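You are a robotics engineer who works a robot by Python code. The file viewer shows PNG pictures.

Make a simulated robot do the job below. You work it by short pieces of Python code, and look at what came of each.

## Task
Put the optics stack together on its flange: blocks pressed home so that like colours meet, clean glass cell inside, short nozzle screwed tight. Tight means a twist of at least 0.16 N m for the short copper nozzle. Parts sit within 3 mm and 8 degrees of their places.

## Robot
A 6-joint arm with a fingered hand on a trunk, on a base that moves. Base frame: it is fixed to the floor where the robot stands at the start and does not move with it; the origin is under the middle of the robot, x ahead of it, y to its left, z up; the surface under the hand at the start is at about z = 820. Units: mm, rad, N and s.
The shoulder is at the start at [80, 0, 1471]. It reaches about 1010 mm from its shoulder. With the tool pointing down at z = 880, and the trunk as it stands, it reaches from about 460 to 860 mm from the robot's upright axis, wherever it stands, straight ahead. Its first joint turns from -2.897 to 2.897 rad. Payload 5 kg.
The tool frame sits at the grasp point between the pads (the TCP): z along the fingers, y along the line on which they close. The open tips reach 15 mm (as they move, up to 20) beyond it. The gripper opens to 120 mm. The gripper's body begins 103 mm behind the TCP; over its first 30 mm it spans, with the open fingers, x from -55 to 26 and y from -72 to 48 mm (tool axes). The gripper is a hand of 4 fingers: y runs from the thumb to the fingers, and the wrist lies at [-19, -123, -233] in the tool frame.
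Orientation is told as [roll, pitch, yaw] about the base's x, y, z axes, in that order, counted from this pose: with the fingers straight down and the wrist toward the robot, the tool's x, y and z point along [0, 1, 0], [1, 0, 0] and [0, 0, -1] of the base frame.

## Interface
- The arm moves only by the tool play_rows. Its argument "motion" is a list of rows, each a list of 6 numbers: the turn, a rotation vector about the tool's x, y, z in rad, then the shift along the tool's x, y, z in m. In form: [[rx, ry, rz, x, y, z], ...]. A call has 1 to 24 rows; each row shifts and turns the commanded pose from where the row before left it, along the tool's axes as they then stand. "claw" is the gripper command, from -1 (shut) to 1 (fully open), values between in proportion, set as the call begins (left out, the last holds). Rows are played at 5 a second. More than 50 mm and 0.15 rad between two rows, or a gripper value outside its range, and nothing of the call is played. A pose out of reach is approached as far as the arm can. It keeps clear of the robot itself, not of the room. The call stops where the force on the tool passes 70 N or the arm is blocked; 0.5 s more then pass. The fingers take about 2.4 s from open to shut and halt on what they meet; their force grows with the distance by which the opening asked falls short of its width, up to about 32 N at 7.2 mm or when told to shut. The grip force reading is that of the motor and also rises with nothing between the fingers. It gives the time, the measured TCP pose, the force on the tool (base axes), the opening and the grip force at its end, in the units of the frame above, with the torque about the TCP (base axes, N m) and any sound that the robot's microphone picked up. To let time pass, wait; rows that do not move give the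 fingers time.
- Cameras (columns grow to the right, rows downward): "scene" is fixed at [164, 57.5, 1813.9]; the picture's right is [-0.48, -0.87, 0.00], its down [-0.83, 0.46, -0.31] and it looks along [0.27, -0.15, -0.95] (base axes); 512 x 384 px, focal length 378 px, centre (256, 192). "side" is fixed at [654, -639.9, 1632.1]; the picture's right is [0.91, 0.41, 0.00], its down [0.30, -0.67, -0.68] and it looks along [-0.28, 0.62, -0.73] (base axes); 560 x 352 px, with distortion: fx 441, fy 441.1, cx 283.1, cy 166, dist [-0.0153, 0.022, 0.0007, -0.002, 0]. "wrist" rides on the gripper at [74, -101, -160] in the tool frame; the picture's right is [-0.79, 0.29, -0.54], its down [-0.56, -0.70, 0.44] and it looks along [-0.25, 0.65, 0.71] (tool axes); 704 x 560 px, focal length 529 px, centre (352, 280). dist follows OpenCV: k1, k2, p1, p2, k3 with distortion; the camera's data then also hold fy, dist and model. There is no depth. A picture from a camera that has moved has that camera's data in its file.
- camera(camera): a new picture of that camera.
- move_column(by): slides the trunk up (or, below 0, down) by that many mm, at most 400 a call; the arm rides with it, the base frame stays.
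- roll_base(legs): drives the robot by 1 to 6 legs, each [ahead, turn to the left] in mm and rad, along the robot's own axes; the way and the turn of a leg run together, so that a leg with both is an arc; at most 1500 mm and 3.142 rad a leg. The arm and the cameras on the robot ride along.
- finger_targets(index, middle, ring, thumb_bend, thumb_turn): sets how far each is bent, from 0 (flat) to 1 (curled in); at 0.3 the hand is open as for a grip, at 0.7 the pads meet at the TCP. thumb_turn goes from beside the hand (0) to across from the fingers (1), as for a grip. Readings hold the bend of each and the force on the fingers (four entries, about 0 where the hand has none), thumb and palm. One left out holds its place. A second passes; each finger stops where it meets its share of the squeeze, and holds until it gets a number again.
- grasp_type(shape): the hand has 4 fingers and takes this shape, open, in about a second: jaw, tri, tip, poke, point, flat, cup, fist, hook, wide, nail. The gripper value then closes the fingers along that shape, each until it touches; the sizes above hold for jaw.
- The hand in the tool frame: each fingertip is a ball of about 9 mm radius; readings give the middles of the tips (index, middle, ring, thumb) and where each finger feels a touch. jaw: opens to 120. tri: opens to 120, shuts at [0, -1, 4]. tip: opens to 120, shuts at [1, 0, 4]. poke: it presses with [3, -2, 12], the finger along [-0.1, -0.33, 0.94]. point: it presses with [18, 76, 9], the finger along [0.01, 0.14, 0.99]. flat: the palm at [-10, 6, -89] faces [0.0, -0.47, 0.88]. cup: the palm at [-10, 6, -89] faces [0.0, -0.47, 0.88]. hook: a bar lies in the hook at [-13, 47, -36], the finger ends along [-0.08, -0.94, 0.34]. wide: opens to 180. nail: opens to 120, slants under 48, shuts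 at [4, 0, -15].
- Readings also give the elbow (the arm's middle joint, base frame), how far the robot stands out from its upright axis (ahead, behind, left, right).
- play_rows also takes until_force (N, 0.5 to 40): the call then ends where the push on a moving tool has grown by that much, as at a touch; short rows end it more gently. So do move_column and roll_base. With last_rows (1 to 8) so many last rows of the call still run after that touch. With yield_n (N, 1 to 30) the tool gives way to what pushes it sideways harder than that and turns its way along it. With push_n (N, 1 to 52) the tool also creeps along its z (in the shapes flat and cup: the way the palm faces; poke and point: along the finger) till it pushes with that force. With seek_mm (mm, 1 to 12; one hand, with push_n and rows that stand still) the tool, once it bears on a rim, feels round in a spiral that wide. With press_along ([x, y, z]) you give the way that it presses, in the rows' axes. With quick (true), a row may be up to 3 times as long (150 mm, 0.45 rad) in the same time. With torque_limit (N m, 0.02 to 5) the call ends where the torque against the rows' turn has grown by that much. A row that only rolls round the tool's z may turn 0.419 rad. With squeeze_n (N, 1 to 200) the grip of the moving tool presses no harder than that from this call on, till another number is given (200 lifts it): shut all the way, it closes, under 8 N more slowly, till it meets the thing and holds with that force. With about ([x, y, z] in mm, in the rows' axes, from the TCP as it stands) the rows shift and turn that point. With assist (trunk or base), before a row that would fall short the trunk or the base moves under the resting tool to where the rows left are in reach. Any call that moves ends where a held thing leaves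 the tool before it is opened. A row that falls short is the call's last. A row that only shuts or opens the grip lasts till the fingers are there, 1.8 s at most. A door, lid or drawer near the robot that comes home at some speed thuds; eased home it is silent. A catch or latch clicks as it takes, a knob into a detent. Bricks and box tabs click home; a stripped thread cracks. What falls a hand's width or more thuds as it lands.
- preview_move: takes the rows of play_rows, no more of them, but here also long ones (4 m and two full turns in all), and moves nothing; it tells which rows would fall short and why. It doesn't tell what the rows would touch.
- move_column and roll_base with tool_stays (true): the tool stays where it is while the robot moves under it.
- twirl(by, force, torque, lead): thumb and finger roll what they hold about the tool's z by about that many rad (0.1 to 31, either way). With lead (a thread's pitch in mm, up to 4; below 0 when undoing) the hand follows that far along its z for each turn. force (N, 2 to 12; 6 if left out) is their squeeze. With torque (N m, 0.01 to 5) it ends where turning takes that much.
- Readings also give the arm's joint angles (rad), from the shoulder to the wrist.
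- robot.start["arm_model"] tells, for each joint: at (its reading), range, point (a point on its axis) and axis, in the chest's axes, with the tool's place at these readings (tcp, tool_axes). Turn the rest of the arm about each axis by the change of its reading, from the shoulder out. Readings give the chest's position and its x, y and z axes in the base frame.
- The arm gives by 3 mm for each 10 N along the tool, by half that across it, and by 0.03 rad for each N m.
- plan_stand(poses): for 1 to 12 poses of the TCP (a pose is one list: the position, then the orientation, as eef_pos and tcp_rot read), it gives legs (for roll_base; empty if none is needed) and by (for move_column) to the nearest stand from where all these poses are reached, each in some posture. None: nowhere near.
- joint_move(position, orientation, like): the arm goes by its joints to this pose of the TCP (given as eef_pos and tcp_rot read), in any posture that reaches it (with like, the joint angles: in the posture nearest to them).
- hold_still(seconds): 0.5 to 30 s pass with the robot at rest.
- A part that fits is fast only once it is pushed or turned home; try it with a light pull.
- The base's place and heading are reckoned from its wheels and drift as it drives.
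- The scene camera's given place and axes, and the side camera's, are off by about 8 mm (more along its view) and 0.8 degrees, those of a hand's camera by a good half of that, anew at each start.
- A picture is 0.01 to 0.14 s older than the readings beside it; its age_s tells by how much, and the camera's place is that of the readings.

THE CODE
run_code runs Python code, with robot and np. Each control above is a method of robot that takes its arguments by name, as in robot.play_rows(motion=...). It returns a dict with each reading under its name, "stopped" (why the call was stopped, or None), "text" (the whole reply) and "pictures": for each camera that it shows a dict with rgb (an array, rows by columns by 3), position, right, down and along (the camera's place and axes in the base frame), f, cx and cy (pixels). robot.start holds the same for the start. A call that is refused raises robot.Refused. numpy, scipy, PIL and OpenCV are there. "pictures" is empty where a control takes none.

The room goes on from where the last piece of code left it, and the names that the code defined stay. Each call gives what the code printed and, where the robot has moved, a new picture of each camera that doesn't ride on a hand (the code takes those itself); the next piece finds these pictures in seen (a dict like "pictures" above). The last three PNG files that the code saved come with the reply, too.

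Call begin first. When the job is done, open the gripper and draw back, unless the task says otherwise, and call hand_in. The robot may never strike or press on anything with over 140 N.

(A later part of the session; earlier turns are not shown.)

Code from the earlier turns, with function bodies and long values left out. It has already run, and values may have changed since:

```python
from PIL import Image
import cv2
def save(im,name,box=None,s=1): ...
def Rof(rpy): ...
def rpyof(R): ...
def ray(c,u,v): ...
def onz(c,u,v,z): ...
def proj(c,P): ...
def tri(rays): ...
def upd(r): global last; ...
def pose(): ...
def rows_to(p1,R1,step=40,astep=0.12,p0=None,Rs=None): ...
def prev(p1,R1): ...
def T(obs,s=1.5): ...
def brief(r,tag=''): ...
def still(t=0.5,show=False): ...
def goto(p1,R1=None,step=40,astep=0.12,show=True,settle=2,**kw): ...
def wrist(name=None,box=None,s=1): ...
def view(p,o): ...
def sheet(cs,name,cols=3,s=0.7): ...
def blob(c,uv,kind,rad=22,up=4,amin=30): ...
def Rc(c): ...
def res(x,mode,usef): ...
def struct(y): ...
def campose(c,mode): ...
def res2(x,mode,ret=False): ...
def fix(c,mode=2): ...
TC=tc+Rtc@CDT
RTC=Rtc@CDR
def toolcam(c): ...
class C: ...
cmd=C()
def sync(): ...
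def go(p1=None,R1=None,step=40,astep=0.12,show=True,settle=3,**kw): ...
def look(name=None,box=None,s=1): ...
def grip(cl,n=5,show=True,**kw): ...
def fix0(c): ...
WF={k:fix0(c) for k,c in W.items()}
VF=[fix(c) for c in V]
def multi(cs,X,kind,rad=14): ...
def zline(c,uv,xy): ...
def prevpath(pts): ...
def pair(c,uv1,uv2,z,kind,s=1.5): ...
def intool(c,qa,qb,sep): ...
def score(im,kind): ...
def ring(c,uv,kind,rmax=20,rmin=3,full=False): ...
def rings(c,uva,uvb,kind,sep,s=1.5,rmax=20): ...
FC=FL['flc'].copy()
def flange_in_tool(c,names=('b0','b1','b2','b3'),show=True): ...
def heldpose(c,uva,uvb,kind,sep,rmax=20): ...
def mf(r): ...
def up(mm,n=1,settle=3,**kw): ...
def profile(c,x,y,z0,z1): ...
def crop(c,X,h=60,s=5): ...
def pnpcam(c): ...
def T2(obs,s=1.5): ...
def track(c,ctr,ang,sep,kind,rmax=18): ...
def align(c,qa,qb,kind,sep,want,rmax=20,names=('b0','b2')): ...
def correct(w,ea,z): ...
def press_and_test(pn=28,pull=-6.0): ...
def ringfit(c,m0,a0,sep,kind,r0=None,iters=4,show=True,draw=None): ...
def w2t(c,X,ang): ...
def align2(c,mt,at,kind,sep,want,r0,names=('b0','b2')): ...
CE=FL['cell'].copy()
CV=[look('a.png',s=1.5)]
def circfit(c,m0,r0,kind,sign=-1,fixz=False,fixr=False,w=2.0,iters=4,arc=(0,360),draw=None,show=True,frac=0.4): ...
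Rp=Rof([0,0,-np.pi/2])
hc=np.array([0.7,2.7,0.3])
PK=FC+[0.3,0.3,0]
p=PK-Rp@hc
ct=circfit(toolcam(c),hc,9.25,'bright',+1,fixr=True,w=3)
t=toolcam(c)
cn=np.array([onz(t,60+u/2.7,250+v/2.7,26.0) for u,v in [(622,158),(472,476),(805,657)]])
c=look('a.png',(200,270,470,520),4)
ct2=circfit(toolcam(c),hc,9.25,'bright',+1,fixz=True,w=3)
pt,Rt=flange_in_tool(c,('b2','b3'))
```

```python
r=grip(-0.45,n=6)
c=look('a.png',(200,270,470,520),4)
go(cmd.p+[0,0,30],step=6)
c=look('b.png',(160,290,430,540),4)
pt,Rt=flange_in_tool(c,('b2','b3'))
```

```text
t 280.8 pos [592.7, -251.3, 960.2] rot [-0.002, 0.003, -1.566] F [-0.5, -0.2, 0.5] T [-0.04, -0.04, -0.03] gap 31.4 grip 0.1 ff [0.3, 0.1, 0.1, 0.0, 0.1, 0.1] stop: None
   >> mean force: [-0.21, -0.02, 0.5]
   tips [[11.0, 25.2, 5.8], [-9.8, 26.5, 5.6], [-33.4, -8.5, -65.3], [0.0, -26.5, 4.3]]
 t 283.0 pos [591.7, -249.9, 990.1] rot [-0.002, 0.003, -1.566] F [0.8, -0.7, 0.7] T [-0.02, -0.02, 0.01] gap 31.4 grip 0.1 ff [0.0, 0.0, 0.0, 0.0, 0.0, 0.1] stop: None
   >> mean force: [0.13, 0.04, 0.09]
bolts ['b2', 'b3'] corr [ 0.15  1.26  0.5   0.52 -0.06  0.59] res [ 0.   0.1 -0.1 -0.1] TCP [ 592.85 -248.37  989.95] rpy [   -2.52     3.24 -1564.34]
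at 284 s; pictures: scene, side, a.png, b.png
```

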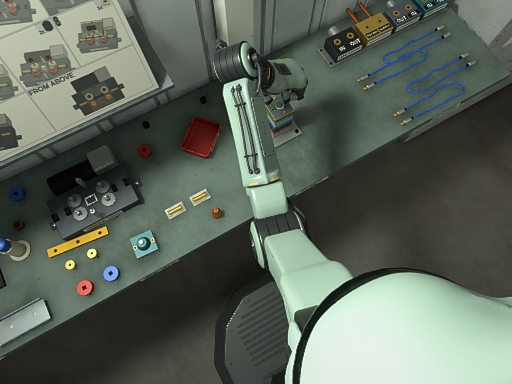

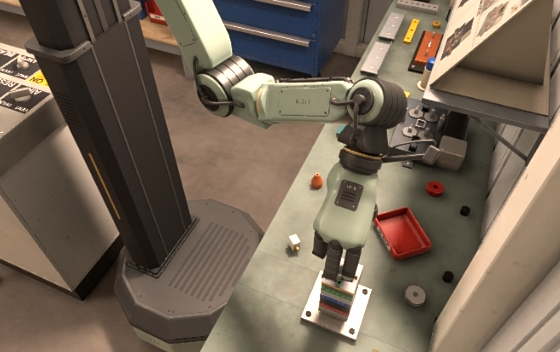

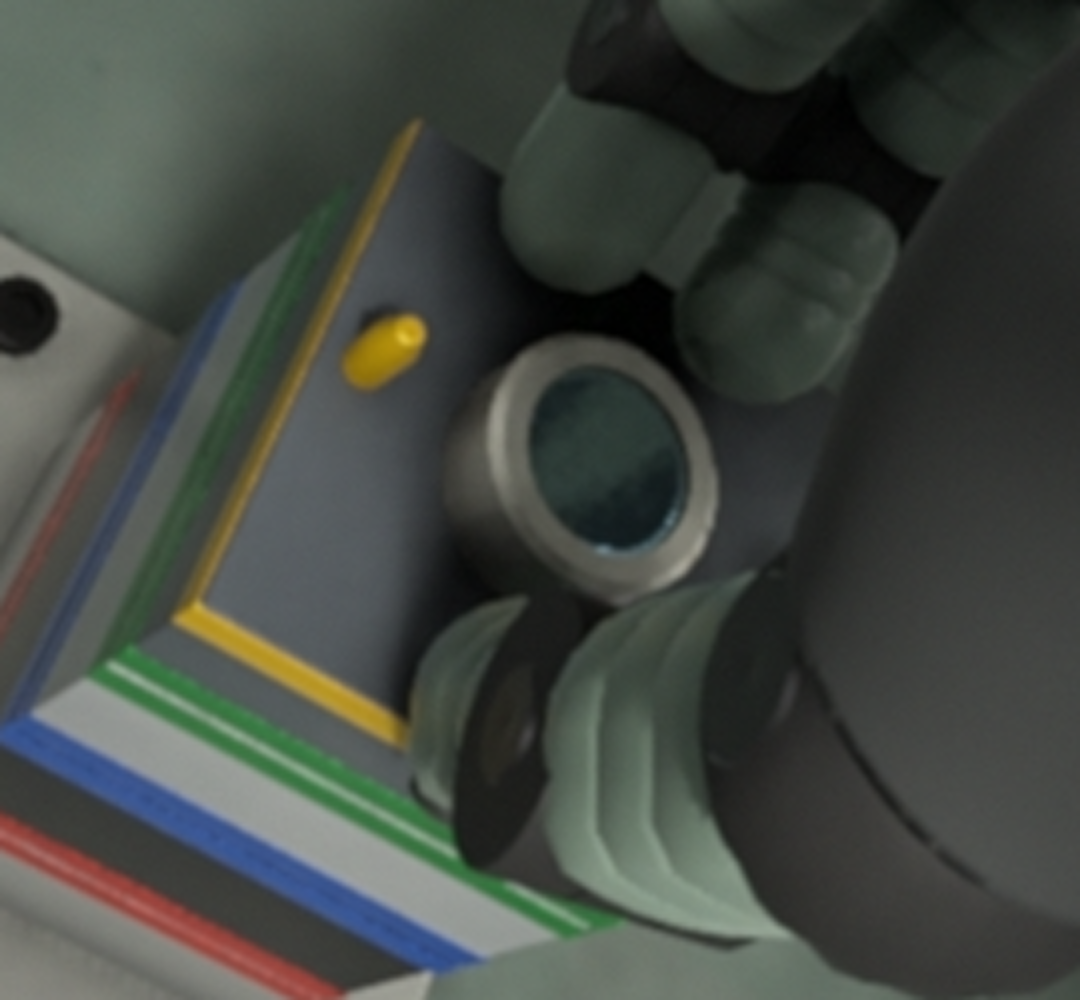

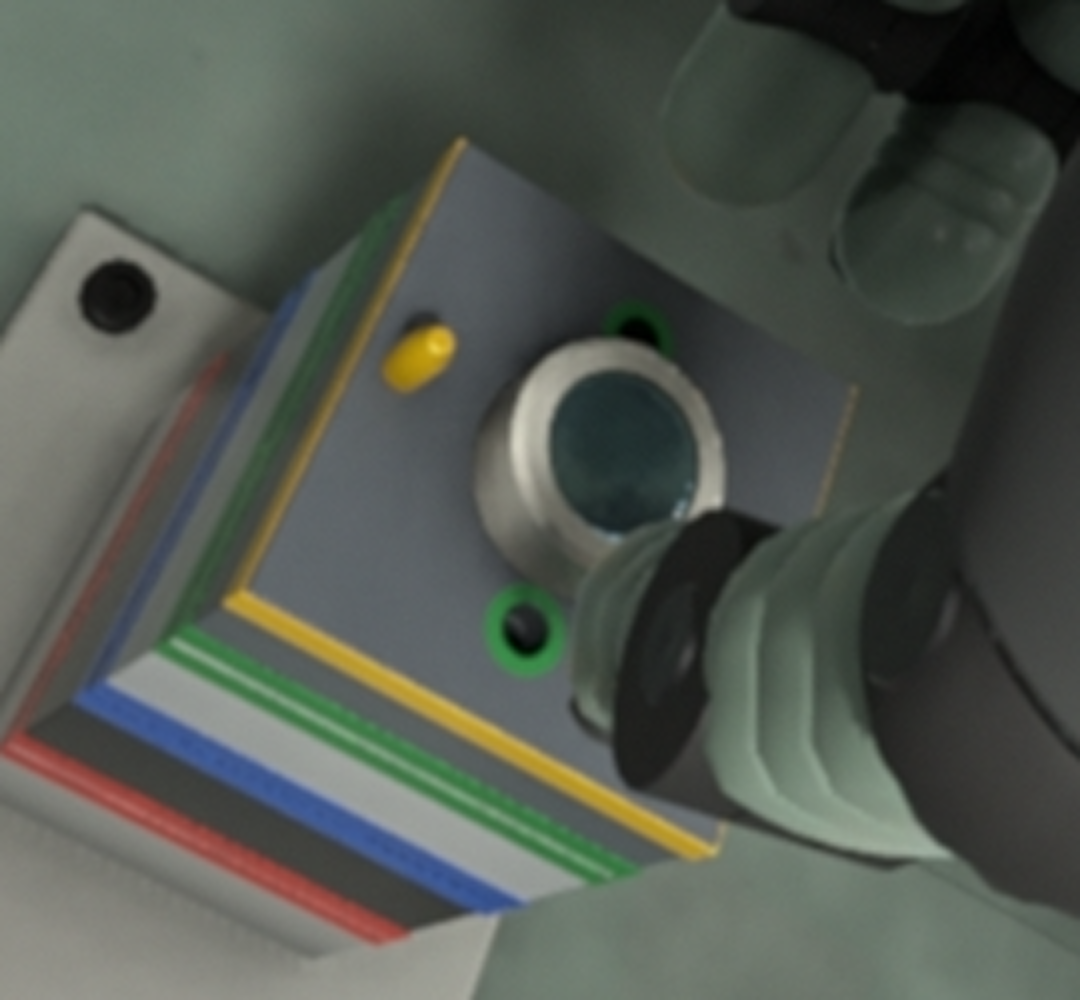

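```python
def pnpcam(c,names=('b0','b1','b2','b3')):
    pt,Rt=flange_in_tool(c,names);o=dict(c);R=Rt@RTC;o.update(position=pt+Rt@TC,right=R[:,0],down=R[:,1],along=R[:,2]);return o
cA=pnpcam(c,('b2','b3'))
print(zline(cA,(160+625/4,290+452/4),PK))
go([cmd.p[0],cmd.p[1],1005],step=10)
go([510,-300,1000],[0,0,0],step=25,astep=0.12)
go([520,-315,935],[0,-0.55,0.0],step=20,astep=0.08)
c=look('a.png',s=1.5); cB=pnpcam(c,('b0','b1'))
Image.fromarray(crop(cB,np.r_[PK[:2],945],75,7)).save('b.png')
```

```text
bolts ['b2', 'b3'] corr [ 0.15  1.26  0.5   0.52 -0.06  0.59] res [ 0.   0.1 -0.1 -0.1] TCP [ 592.85 -248.37  989.95] rpy [   -2.52     3.24 -1564.34]
[ 592.39 -252.38  957.  ]
 t 284.6 pos [592.5, -249.7, 1005.4] rot [-0.004, 0.003, -1.566] F [-0.7, 0.7, -0.1] T [0.0, 0.01, 0.03] gap 31.4 grip 0.0 ff [0.0, 0.0, 0.0, 0.0, 0.0, 0.0] stop: None
   >> mean force: [0.19, 0.09, 0.11]
 t 288.1 pos [508.8, -298.8, 998.8] rot [-0.006, -0.004, 0.0] F [0.1, 0.2, 0.3] T [0.0, -0.02, -0.02] gap 31.4 grip 0.1 ff [0.0, 0.0, 0.1, 0.0, 0.1, 0.0] stop: None
   >> mean force: [-0.13, 0.21, -0.21]
 t 290.2 pos [519.8, -314.8, 934.8] rot [-0.005, -0.551, 0.007] F [0.4, -0.2, 0.6] T [0.0, -0.01, -0.03] gap 31.4 grip 0.0 ff [0.1, 0.0, 0.1, 0.0, 0.0, 0.1] stop: None
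   >> mean force: [0.28, 0.13, -0.02]
bolts ['b0', 'b1'] corr [ 1.4   0.68 -0.44  0.91 -0.28 -0.3 ] res [ 0.1 -0.  -0.1  0. ] TCP [ 520.05 -313.78  933.89] rpy [  -4.96 -550.79    7.09]
at 291 s; pictures: scene, side, a.png, b.png
```

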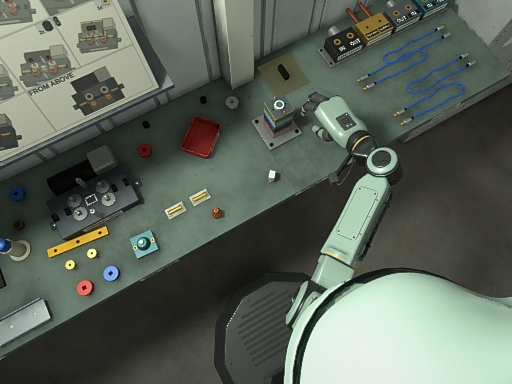

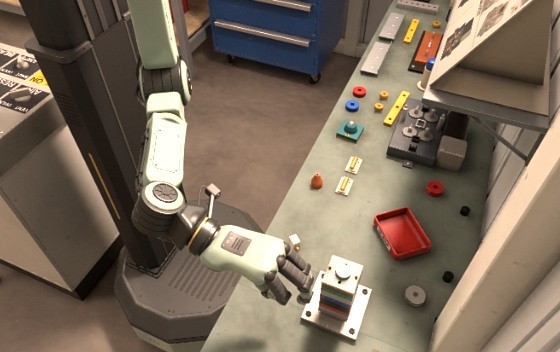

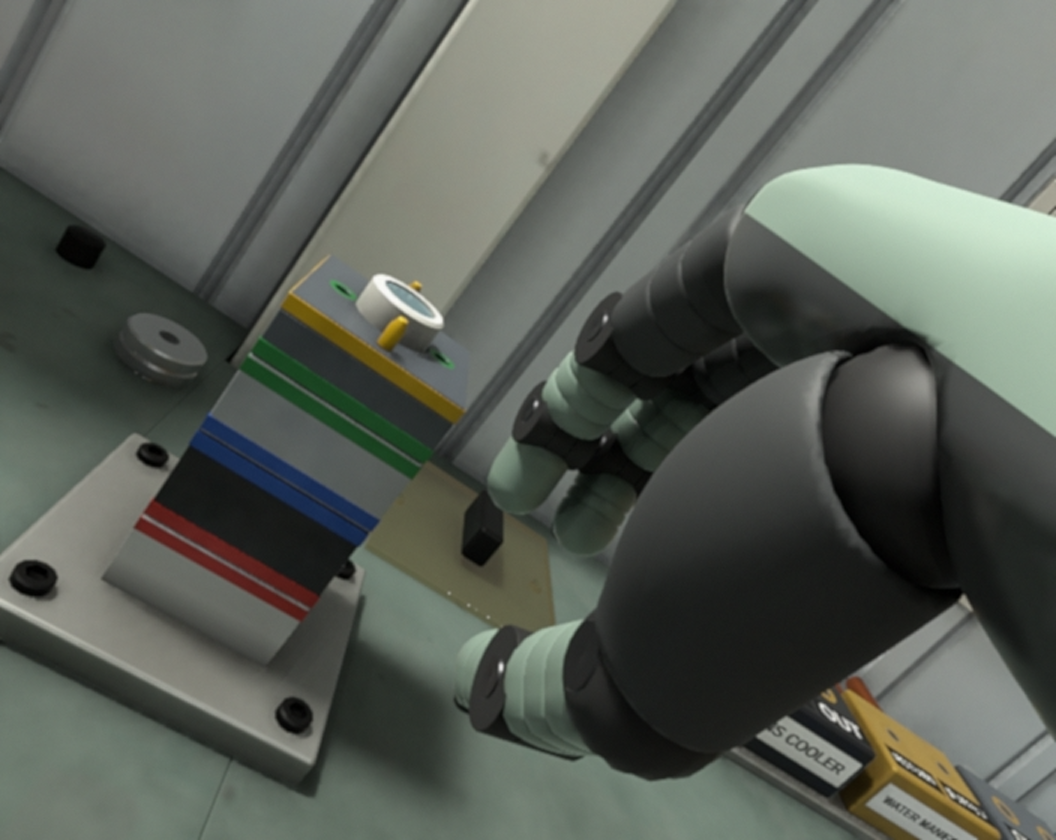

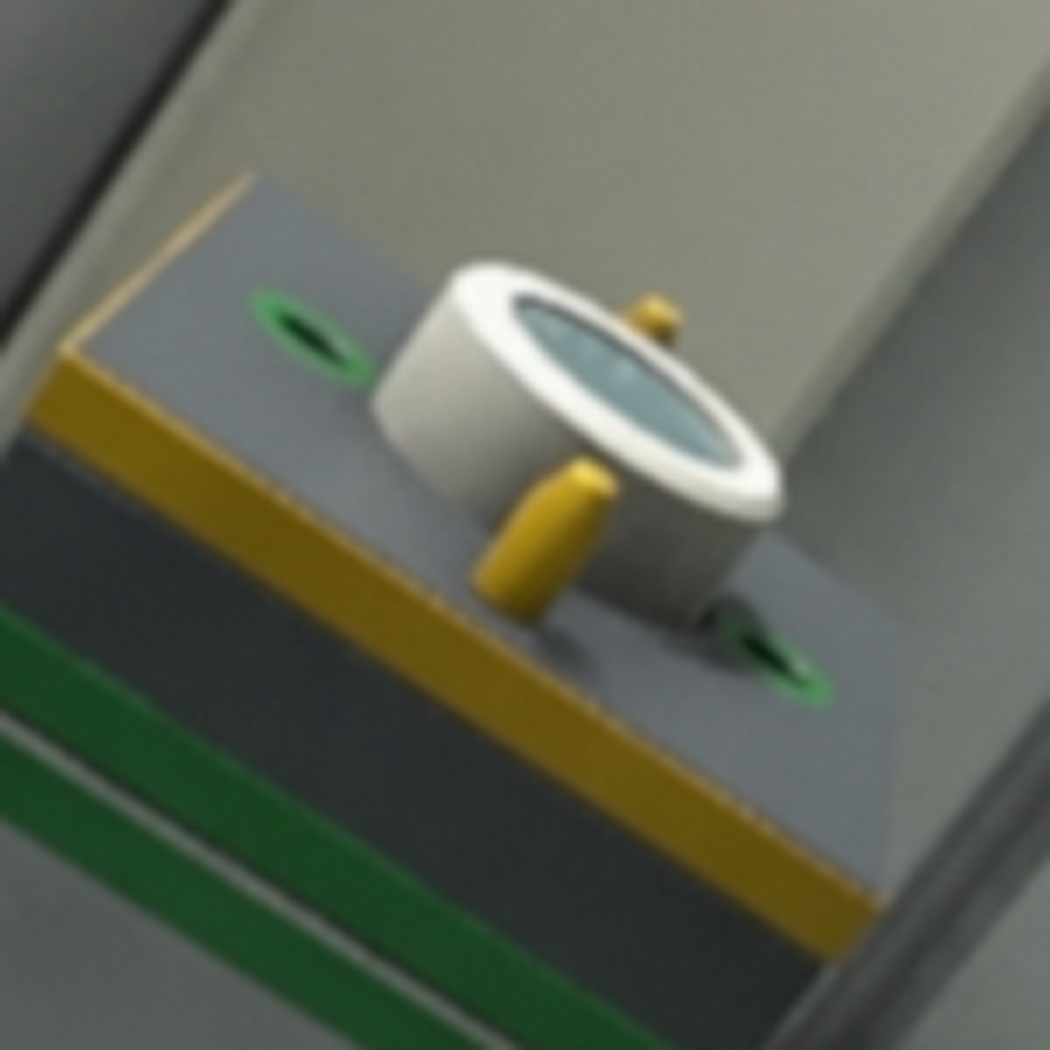

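```python
def overlay(c,circs,X,name,h=60,s=8):
    im=crop(c,X,h,s).copy();u,v=proj(c,X).astype(int)
    for ctr,rad,col in circs:
        th=np.linspace(0,2*np.pi,60);pp=proj(c,np.array(ctr)+rad*np.c_[np.cos(th),np.sin(th),0*th])
        for q in pp: cv2.circle(im,(int((q[0]-u+h)*s),int((q[1]-v+h)*s)),1,col,-1)
    if name: Image.fromarray(im).save(name)
    return im
ims=[]
for cc in (CV[0],WF['b'],VF[7]):
    a=circfit(cc,CE,9.2,'bright',+1,fixz=True,w=3)
    ims.append(overlay(cc,[(a[:3],9.2,(255,0,0)),(a[:3]-[0,0,1.5],13,(255,0,0)),(a[:3]-[0,0,15],13,(255,255,0)),(a[:3]-[0,0,17],13,(0,255,255))],a[:3]-[0,0,8],None,40,8))
sheet(ims,'a.png',3,1)
print('rings',zline(cB,(ring(cB,np.array([341,290])/1.5,'green',12,1)),PK+[0,18.5,0]))
u,v=proj(cB,np.r_[PK[:2],945]).astype(int)
gl=zline(cB,(u-75+627/7,v-75+379/7),PK); r1=zline(cB,(u-75+313/7,v-75+339/7),PK+[-.3,18.5,0]); r2=zline(cB,(u-75+768/7,v-75+655/7),PK+[.3,-18.5,0]);print(gl,r1,r2)
overlay(cB,[(gl,9.2,(255,0,0)),(gl-[0,0,1.5],13,(255,0,0)),((r1+r2)/2,13.6,(0,255,255))],np.r_[PK[:2],950],'b.png',50,10);
```

```text
circ [ 559.8  -132.26  838.23    9.19] n 90 mad 0.042
circ [ 557.68 -131.27  838.23    9.1 ] n 90 mad 0.083
circ [ 560.77 -131.05  838.23    9.19] n 90 mad 0.091
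rings [ 592.31 -233.88  947.19]
[ 592.32 -251.87  957.33] [ 592.01 -233.88  947.22] [ 592.66 -270.36  947.21]
at 291 s; pictures: a.png, b.png
```

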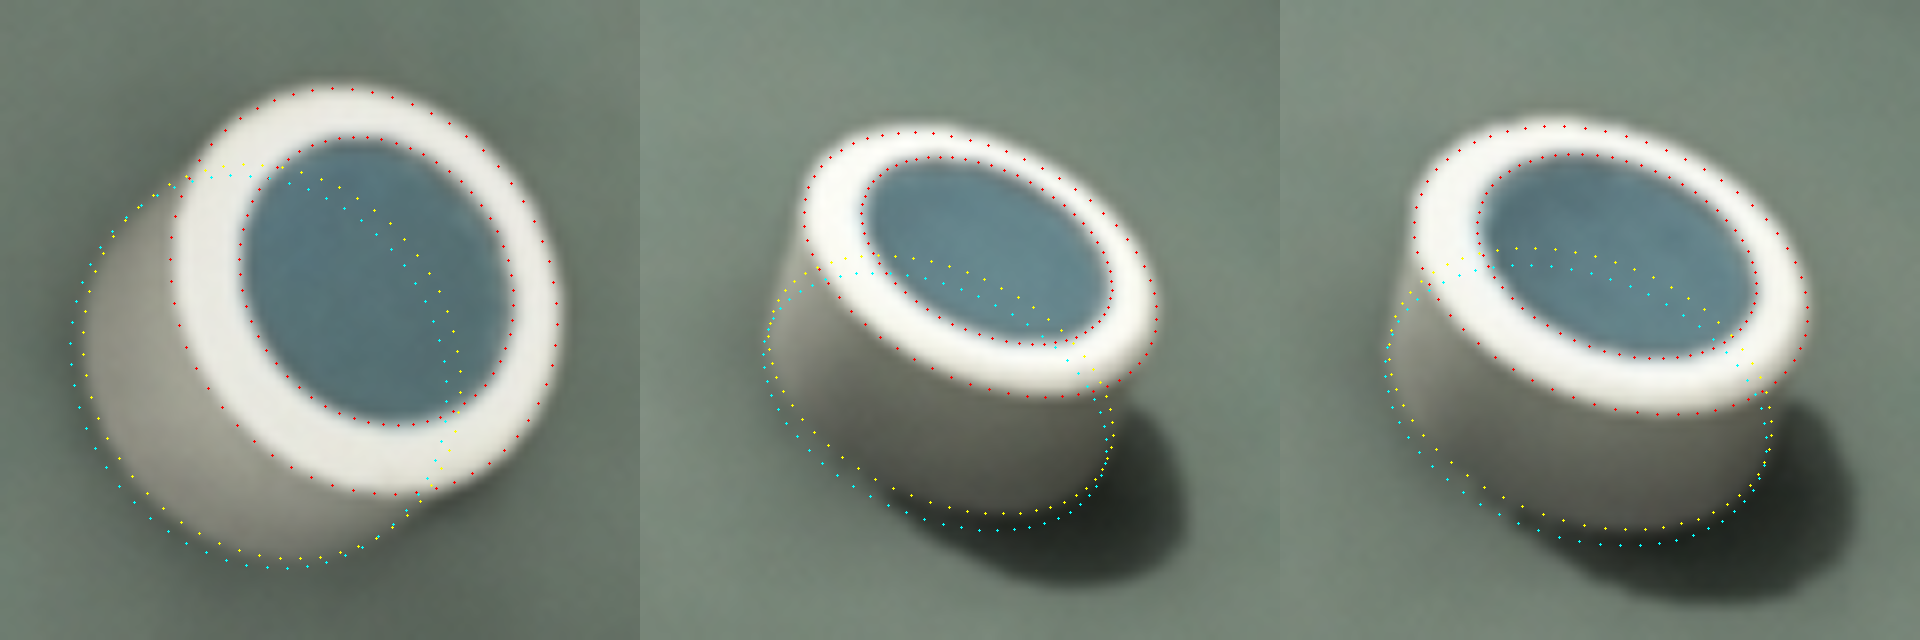

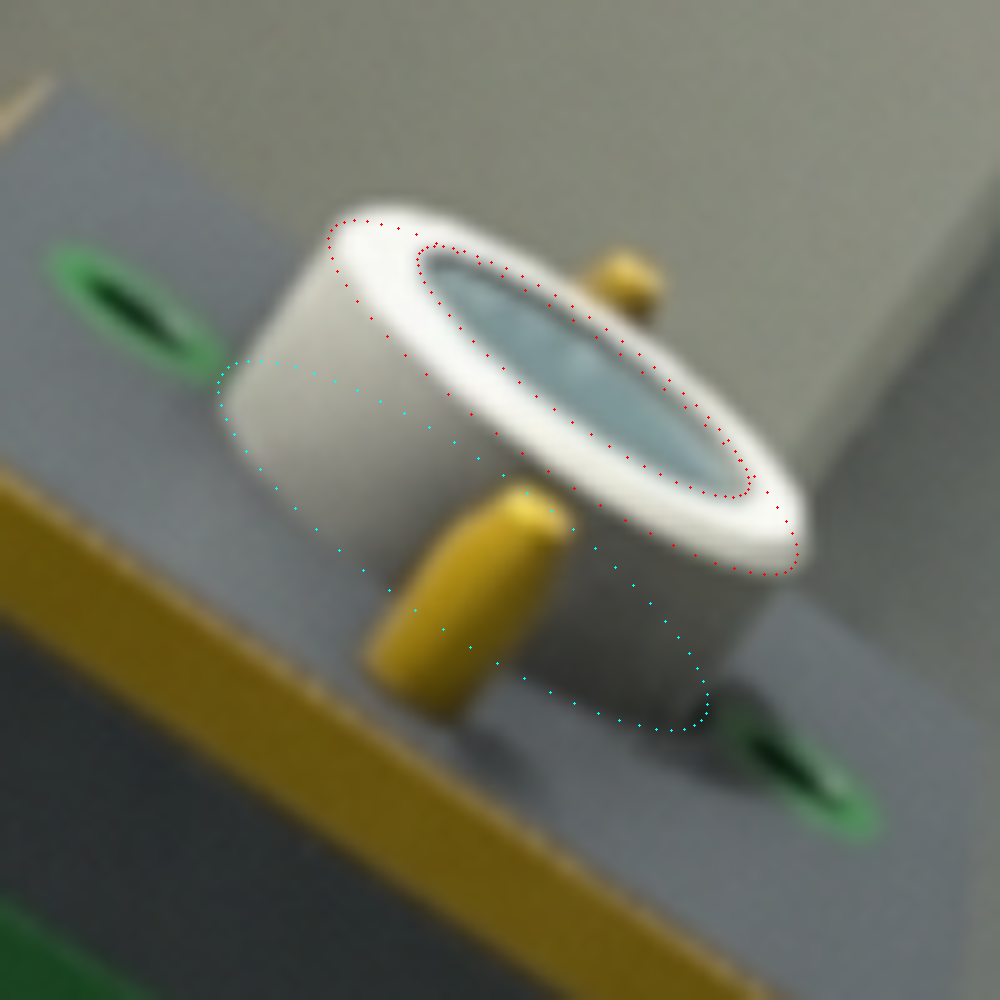

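```python
go([510,-300,1000],[0,0,0],step=25,astep=0.1)
r=grip(-0.85,n=6)
tp=np.array(r['fingertips']);print(tp)
yf=(tp[0,1]+tp[1,1])/2;yt=tp[3,1];cy=(yf**2+121-yt**2)/(2*(yf-yt));print('cy',cy,'r',cy-yt)
Rp=Rof([0,0,-np.pi/2]);p=PK-Rp@np.array([0,cy,0])
go([p[0],p[1],1000],Rp,step=25,astep=0.12)
go([p[0],p[1],980],Rp,step=6)
c=look('a.png',(200,270,470,520),4);pt,Rt=flange_in_tool(c,('b2','b3'));e=pt+Rt@np.array([0,cy,0])-PK;print(e)
```

```text
t 292.6 pos [509.1, -299.2, 998.9] rot [-0.003, -0.004, -0.001] F [0.7, 0.4, 0.1] T [-0.02, 0.05, 0.03] gap 31.5 grip 0.0 ff [0.1, 0.0, 0.1, 0.0, 0.1, 0.0] stop: None
   >> mean force: [-0.12, 0.33, 0.19]
 t 294.6 pos [509.3, -299.3, 998.7] rot [-0.003, -0.006, -0.001] F [0.2, -0.7, -0.6] T [-0.01, 0.0, 0.01] gap 8.4 grip 0.1 ff [0.1, 0.1, 0.0, 0.0, 0.1, 0.0] stop: None
   >> mean force: [-0.12, -0.05, -0.12]
   tips [[11.0, 13.6, 5.0], [-10.7, 13.9, 4.4], [-33.4, -8.5, -65.3], [0.0, -15.5, 4.1]]
[[ 11.   13.6   5. ]
 [-10.7  13.9   4.4]
 [-33.4  -8.5 -65.3]
 [  0.  -15.5   4.1]]
cy 1.1933760683760684 r 16.693376068376068
 t 298.1 pos [592.5, -251.3, 998.5] rot [0.005, -0.001, -1.567] F [0.3, 0.3, 0.3] T [0.05, 0.03, -0.03] gap 8.4 grip 0.0 ff [0.1, 0.1, 0.1, 0.1, 0.0, 0.0] stop: None
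   >> mean force: [-0.11, 0.18, 0.01]
 t 299.6 pos [592.1, -249.9, 977.5] rot [0.005, -0.001, -1.565] F [-1.0, 0.3, -0.3] T [-0.01, 0.01, 0.02] gap 8.4 grip 0.0 ff [0.1, 0.0, 0.0, 0.0, 0.1, 0.0] stop: None
   >> mean force: [-0.04, 0.15, -0.04]
bolts ['b2', 'b3'] corr [ 0.15  0.94  0.45  0.32 -0.06  0.37] res [ 0.   0.1 -0.  -0.1] TCP [ 592.29 -249.09  978.44] rpy [    4.3     -1.57 -1565.19]
[ -0.     2.04 116.04]
at 300 s; pictures: scene, side, a.png
```

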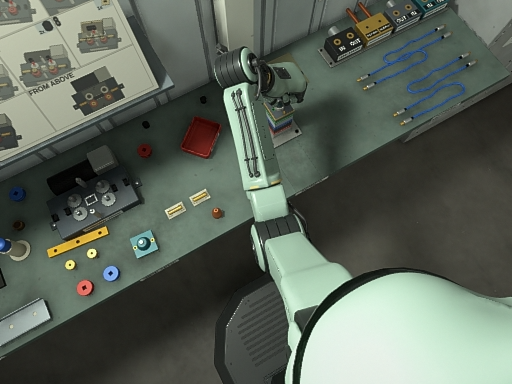

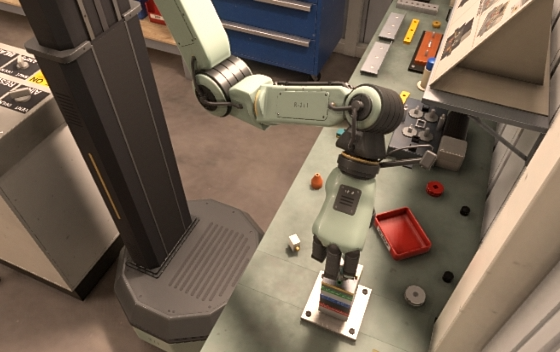

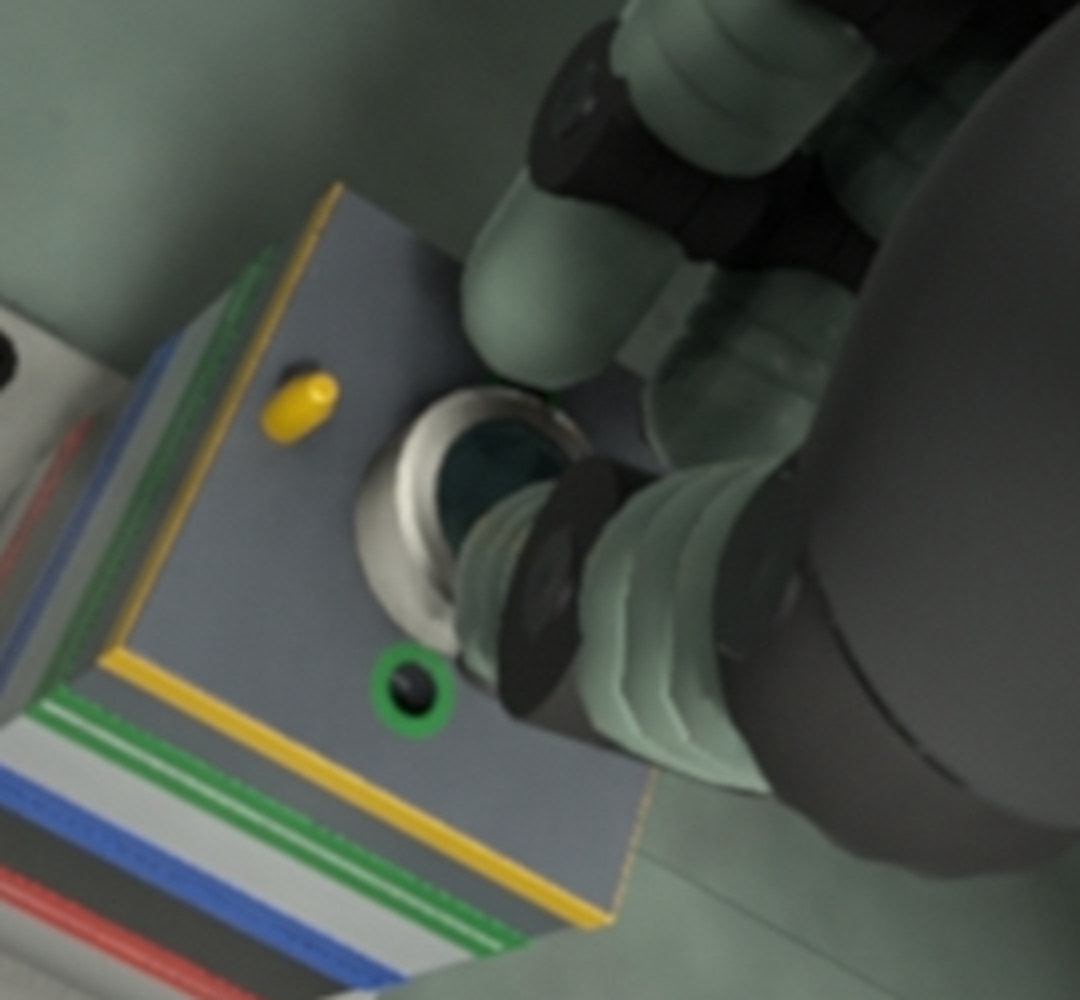

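```python
go(cmd.p+[0,-1.6,-5],step=2,until_force=3)
c=look();pt,Rt=flange_in_tool(c,('b2','b3'));e=pt+Rt@np.array([0,cy,0])-PK;print(e)
r=go(cmd.p+[-e[0]*0.5,-e[1]*0.5,-15],step=0.8,until_force=6,settle=0)
still(0.6,True)
go(cmd.p+[0,0,35],step=6)
c=look('a.png',(160,290,430,540),4);cA=pnpcam(c,('b2','b3'))
```

```text
t 301.5 pos [592.8, -252.8, 972.1] rot [0.005, -0.001, -1.565] F [0.6, -0.5, -0.1] T [-0.01, -0.01, 0.0] gap 8.4 grip 0.0 ff [0.0, 0.0, 0.1, 0.1, 0.1, 0.1] stop: None
   >> mean force: [0.31, 0.2, 0.0]
bolts ['b2', 'b3'] corr [-0.22  1.95  0.7   0.73  0.15  0.39] res [ 0.   0.1 -0.  -0.1] TCP [ 591.98 -250.67  972.93] rpy [    4.43    -1.08 -1564.93]
[ -0.32   0.45 110.53]
 t 305.0 pos [591.3, -253.1, 969.4] rot [0.003, -0.003, -1.565] F [-0.5, 0.0, 3.6] T [-0.04, 0.02, -0.01] gap 7.2 grip 0.1 ff [0.1, 2.8, 0.0, 0.1, 0.0, 0.1] stop: stopped in row 12: the force on the tool changed by as much as was asked; the commanded pose now lies on the row's line, as far along as the tool got
   >> touch: [-, [-6.7, 9.3, 14.4], -, -] | stopped in row 12: the force on the tool changed by as much as was asked; the commanded pose now lies on the row's line, as far along as the tool got
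still t 306.1 pos [592.4, -251.9, 969.5] rot [0.005, -0.003, -1.565] F [0.2, -0.5, 3.1] T [-0.02, 0.05, -0.01] gap 8.2 grip 0.0 ff [0.0, 3.2, 0.0, 0.0, 0.0, 0.1] stop: None
   >> mean force: [-0.18, 0.23, 3.0] | touch: [-, [-7.1, 10.3, 14.9], -, -]
 t 308.1 pos [593.5, -253.0, 1001.1] rot [0.005, -0.001, -1.565] F [0.0, 0.5, 0.8] T [-0.01, -0.02, -0.01] gap 7.7 grip 0.0 ff [0.0, 0.1, 0.1, 0.0, 0.0, 0.0] stop: None
   >> mean force: [-0.15, -0.21, -0.03]
bolts ['b2', 'b3'] corr [ 0.2   1.43  0.38  0.66 -0.1   0.34] res [ 0.   0.1 -0.  -0.1] TCP [ 593.17 -251.2  1002.21] rpy [    4.56    -1.19 -1564.96]
at 309 s; pictures: scene, side, a.png
```

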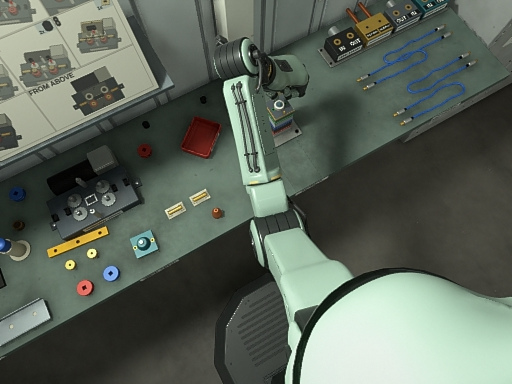

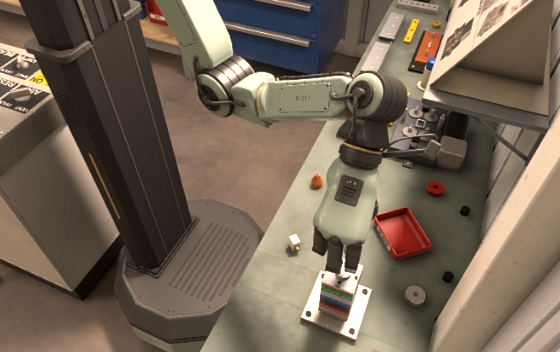

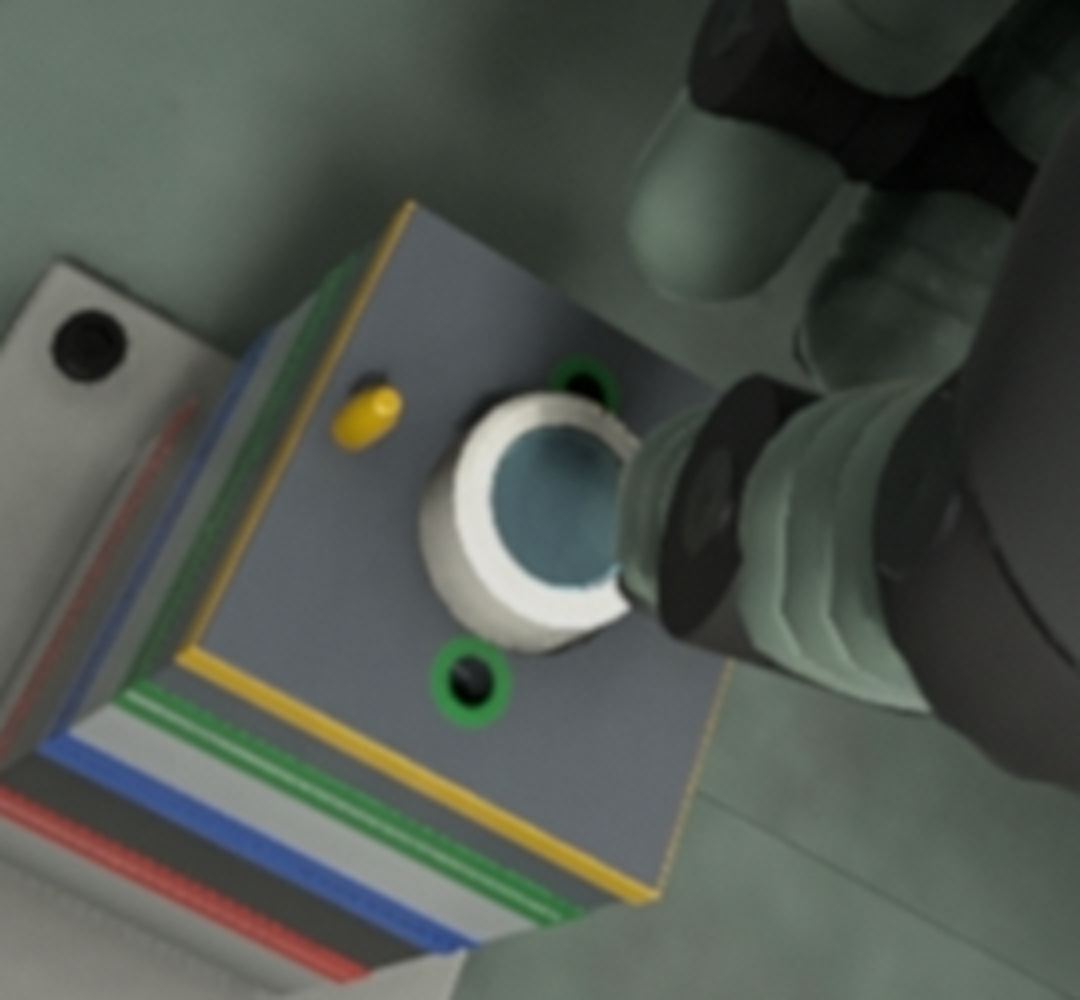

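```python
print(zline(cA,(160+565/4,290+506/4),PK))
go([560,-200,1010],[0,0,-0.6],step=25,astep=0.12,settle=0)
go([510,-50,990],[0,0,0.1],step=30,settle=0)
grip(0.35,n=2,show=False)
print(prevpath([([460,150,930],[0,0,0.5]),([480,190,915],[0,0,1.52]),([466,229,900],[0,0,1.52]),([466,229,836],[0,0,1.52])]))
go([460,150,930],[0,0,0.5],step=30); TV=[look('a.png',s=1.5)]
go([490,195,915],[0,0,1.52],step=20); TV.append(look('b.png',s=1.5))
```

```text
[ 592.7  -252.59  957.03]
 t 310.9 pos [559.5, -200.3, 1007.5] rot [-0.006, 0.006, -0.604] F [0.4, 0.6, 0.2] T [0.0, 0.03, 0.01] gap 7.7 grip 0.0 ff [0.0, 0.0, 0.0, 0.0, 0.1, 0.1] stop: None
 t 312.5 pos [510.0, -48.4, 987.6] rot [-0.004, 0.005, 0.098] F [0.7, 0.2, -0.1] T [0.02, 0.01, 0.0] gap 7.7 grip 0.1 ff [0.0, 0.0, 0.1, 0.0, 0.0, 0.0] stop: None
(7, 'every row is in reach')
 t 316.5 pos [461.7, 149.1, 928.7] rot [0.004, 0.003, 0.492] F [0.0, -0.2, 0.1] T [0.01, -0.03, 0.0] gap 81.8 grip 0.1 ff [0.0, 0.0, 0.1, 0.1, 0.1, 0.0] stop: None
   >> mean force: [0.09, 0.62, -0.15]
 t 319.6 pos [492.3, 195.9, 914.5] rot [0.001, 0.003, 1.508] F [0.0, 0.0, -0.7] T [-0.02, 0.01, -0.02] gap 81.8 grip 0.0 ff [0.0, 0.0, 0.0, 0.1, 0.0, 0.0] stop: None
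   >> mean force: [-0.33, 0.4, -0.07]
at 320 s; pictures: scene, side, a.png, b.png
```

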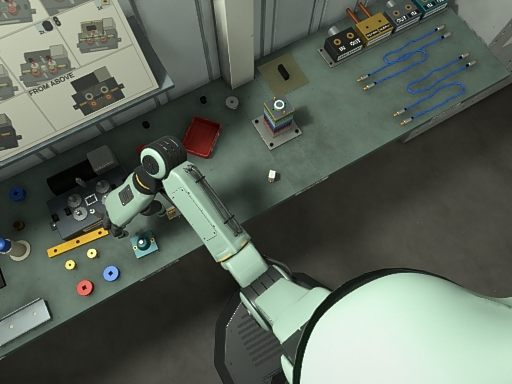

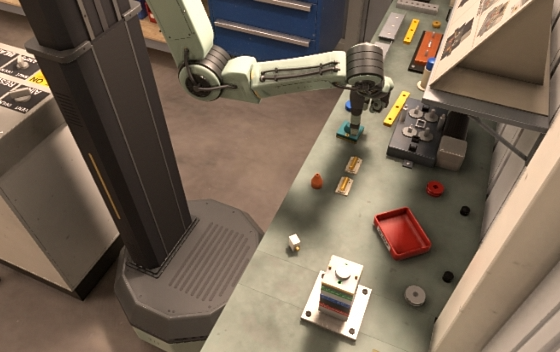

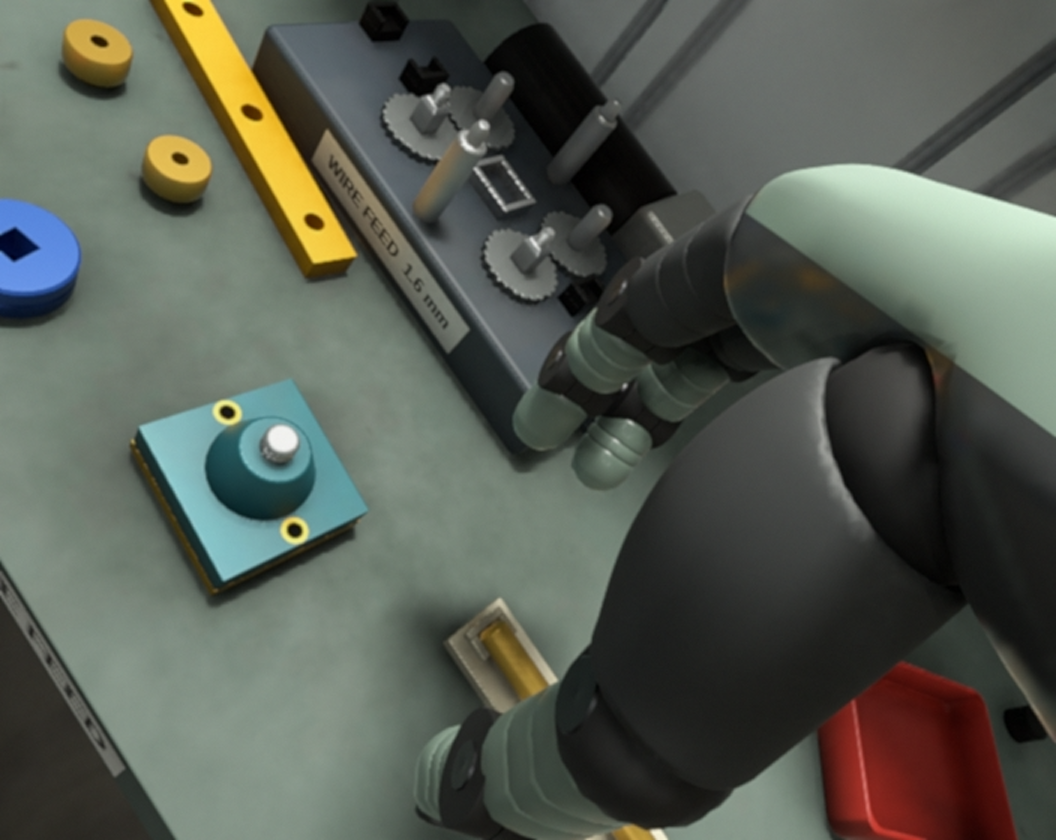

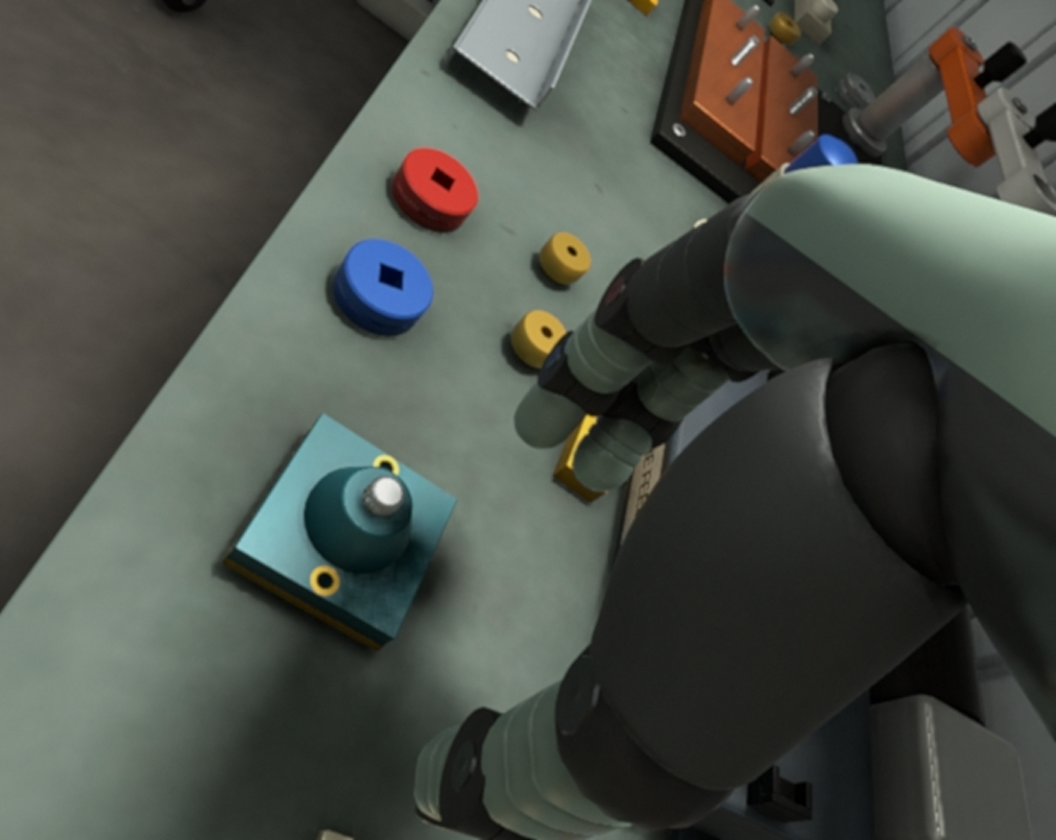

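```python
A_,B_,F_=TV[0],TV[1],WF['f']
def rr_(c,u): return ray(c,*ring(c,np.array(u)/1.5,'yellow',14))
Ta,e=tri([rr_(A_,(227,412)),rr_(F_,(179,322)),ray(B_,386.5/1.5,468/1.5)]);print(Ta,e)
Tb,e=tri([rr_(A_,(294,530)),rr_(F_,(253,428)),rr_(B_,(325,581))]);print(Tb,e)
dd=Ta-Tb;TE=(Ta+Tb)/2;ta=np.arctan2(dd[1],dd[0]);print(TE,np.linalg.norm(dd),np.degrees(ta))
ST,e=T2([(A_,282,440),(B_,386,493),(F_,233,342)]);print('stud',ST,e)
print(T2([(A_,140,427),(B_,323,414),(F_,94,338)]),T2([(A_,222,581),(B_,236,546),(F_,186,475)]),T2([(A_,367,511),(B_,395,636),(F_,321,410)]))
print('bottom',T2([(A_,213,596),(B_,224,561),(F_,181,491)]))
for cc in (A_,F_,B_):
    a=circfit(cc,Tb,4.6,'yellow',-1,fixz=True)
sheet([crop(A_,TE+[0,0,10],70,6),crop(B_,TE+[0,0,10],70,6)],'a.png',2,1)
```

```text
[460.05 248.89 844.23] [0.37, 0.38, 0.03]
[457.15 202.18 844.23] [0.39, 0.41, 0.08]
[458.6  225.53 844.23] 46.79156452470156 86.44588001499135
stud [458.56 225.48 867.74] [0.35, 0.1, 0.45]
(array([432.56, 255.14, 843.83]), [0.16, 0.19, 0.34]) (array([428.86, 199.43, 843.1 ]), [0.15, 0.27, 0.33]) (array([484.41, 196.01, 843.95]), [0.56, 0.47, 0.4])
bottom (array([428.57, 198.22, 831.85]), [0.57, 0.39, 0.53])
circ [456.97 202.5  844.23   4.65] n 90 mad 0.077
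circ [457.51 201.87 844.23   4.68] n 90 mad 0.076
circ [457.09 202.2  844.23   4.64] n 90 mad 0.04
at 320 s; pictures: a.png
```

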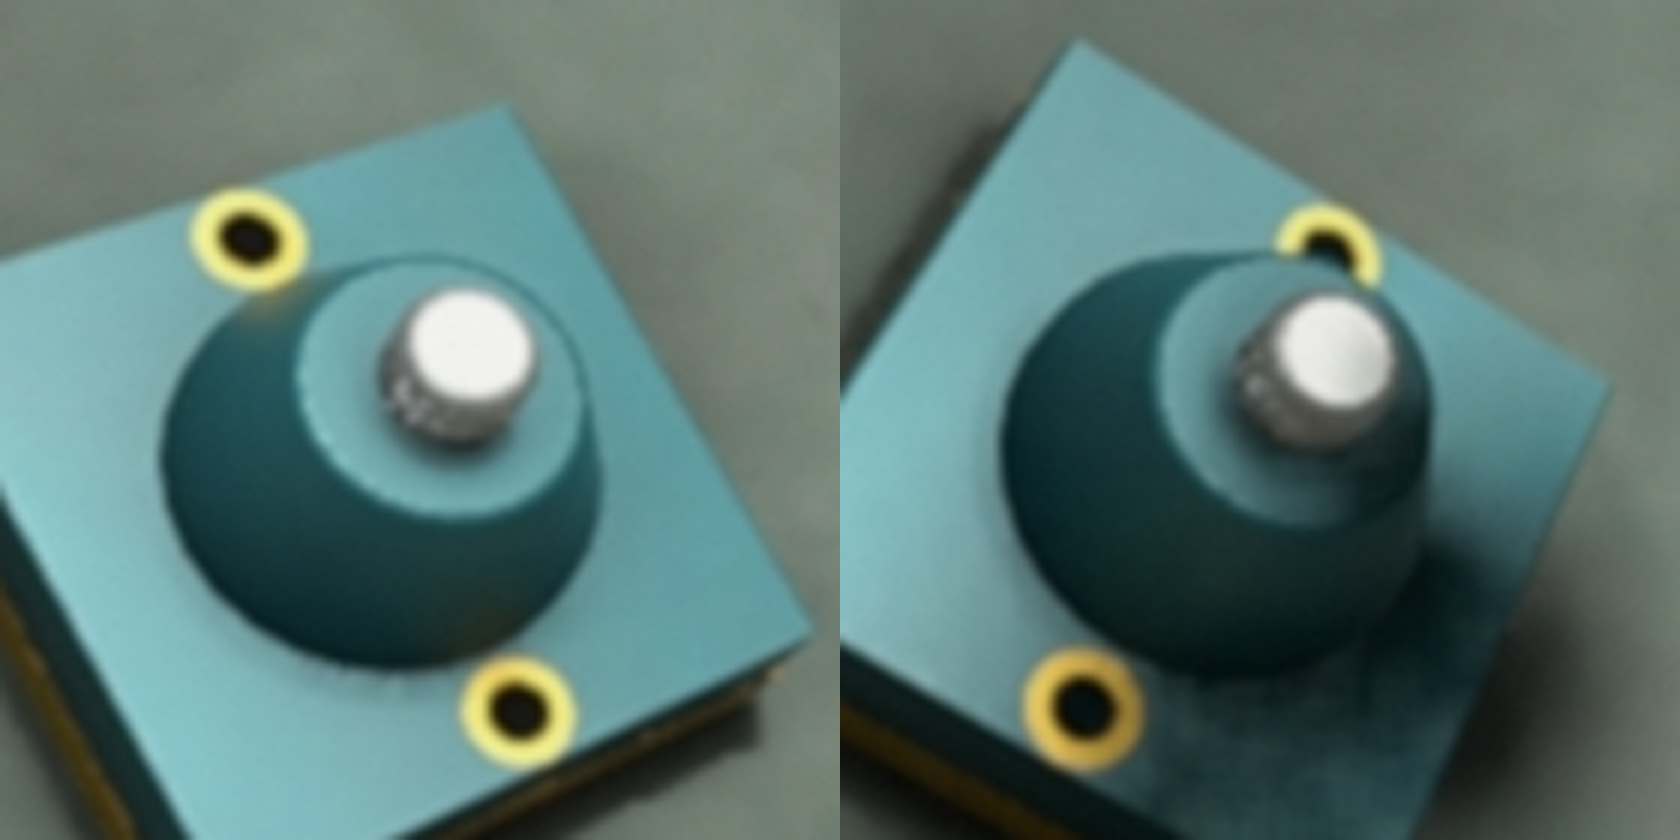

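```python
yt_=float(ta)
go([TE[0],TE[1],905],[0,0,yt_+0.008],step=15)
go([TE[0],TE[1],872],step=10)
c=look('a.png',(200,230,480,530),3.5)
m0,a0=w2t(c,TE,ta)
st=circfit(toolcam(c),m0-[0,0,23.5],4.5,'bright',-1,fixz=True,w=2.5,frac=0.2)
rg=circfit(toolcam(c),m0+[0,-23.4,0],4.65,'yellow',-1,fixz=True,w=2.5)
print(m0,np.degrees(a0))
```

```text
t 321.4 pos [459.7, 226.8, 903.0] rot [0.001, 0.003, 1.508] F [-0.3, 1.2, 0.8] T [-0.01, -0.01, 0.03] gap 81.8 grip 0.3 ff [0.0, 0.0, 0.1, 0.1, 0.0, 0.0] stop: None
   >> mean force: [-0.31, 0.07, 0.53]
 t 322.9 pos [460.3, 225.0, 870.0] rot [0.001, 0.003, 1.508] F [-0.2, 0.9, 0.3] T [0.02, -0.01, 0.04] gap 81.8 grip 0.1 ff [0.1, 0.1, 0.1, 0.0, 0.1, 0.0] stop: None
   >> mean force: [-0.08, 0.09, -0.48]
circ [ 2.54 -0.33  1.77  6.  ] n 80 mad 0.151
circ [  2.21 -23.04  25.27   4.59] n 90 mad 0.057
[ 0.72  0.67 25.27] 90.00073242876738
at 323 s; pictures: scene, side, a.png
```

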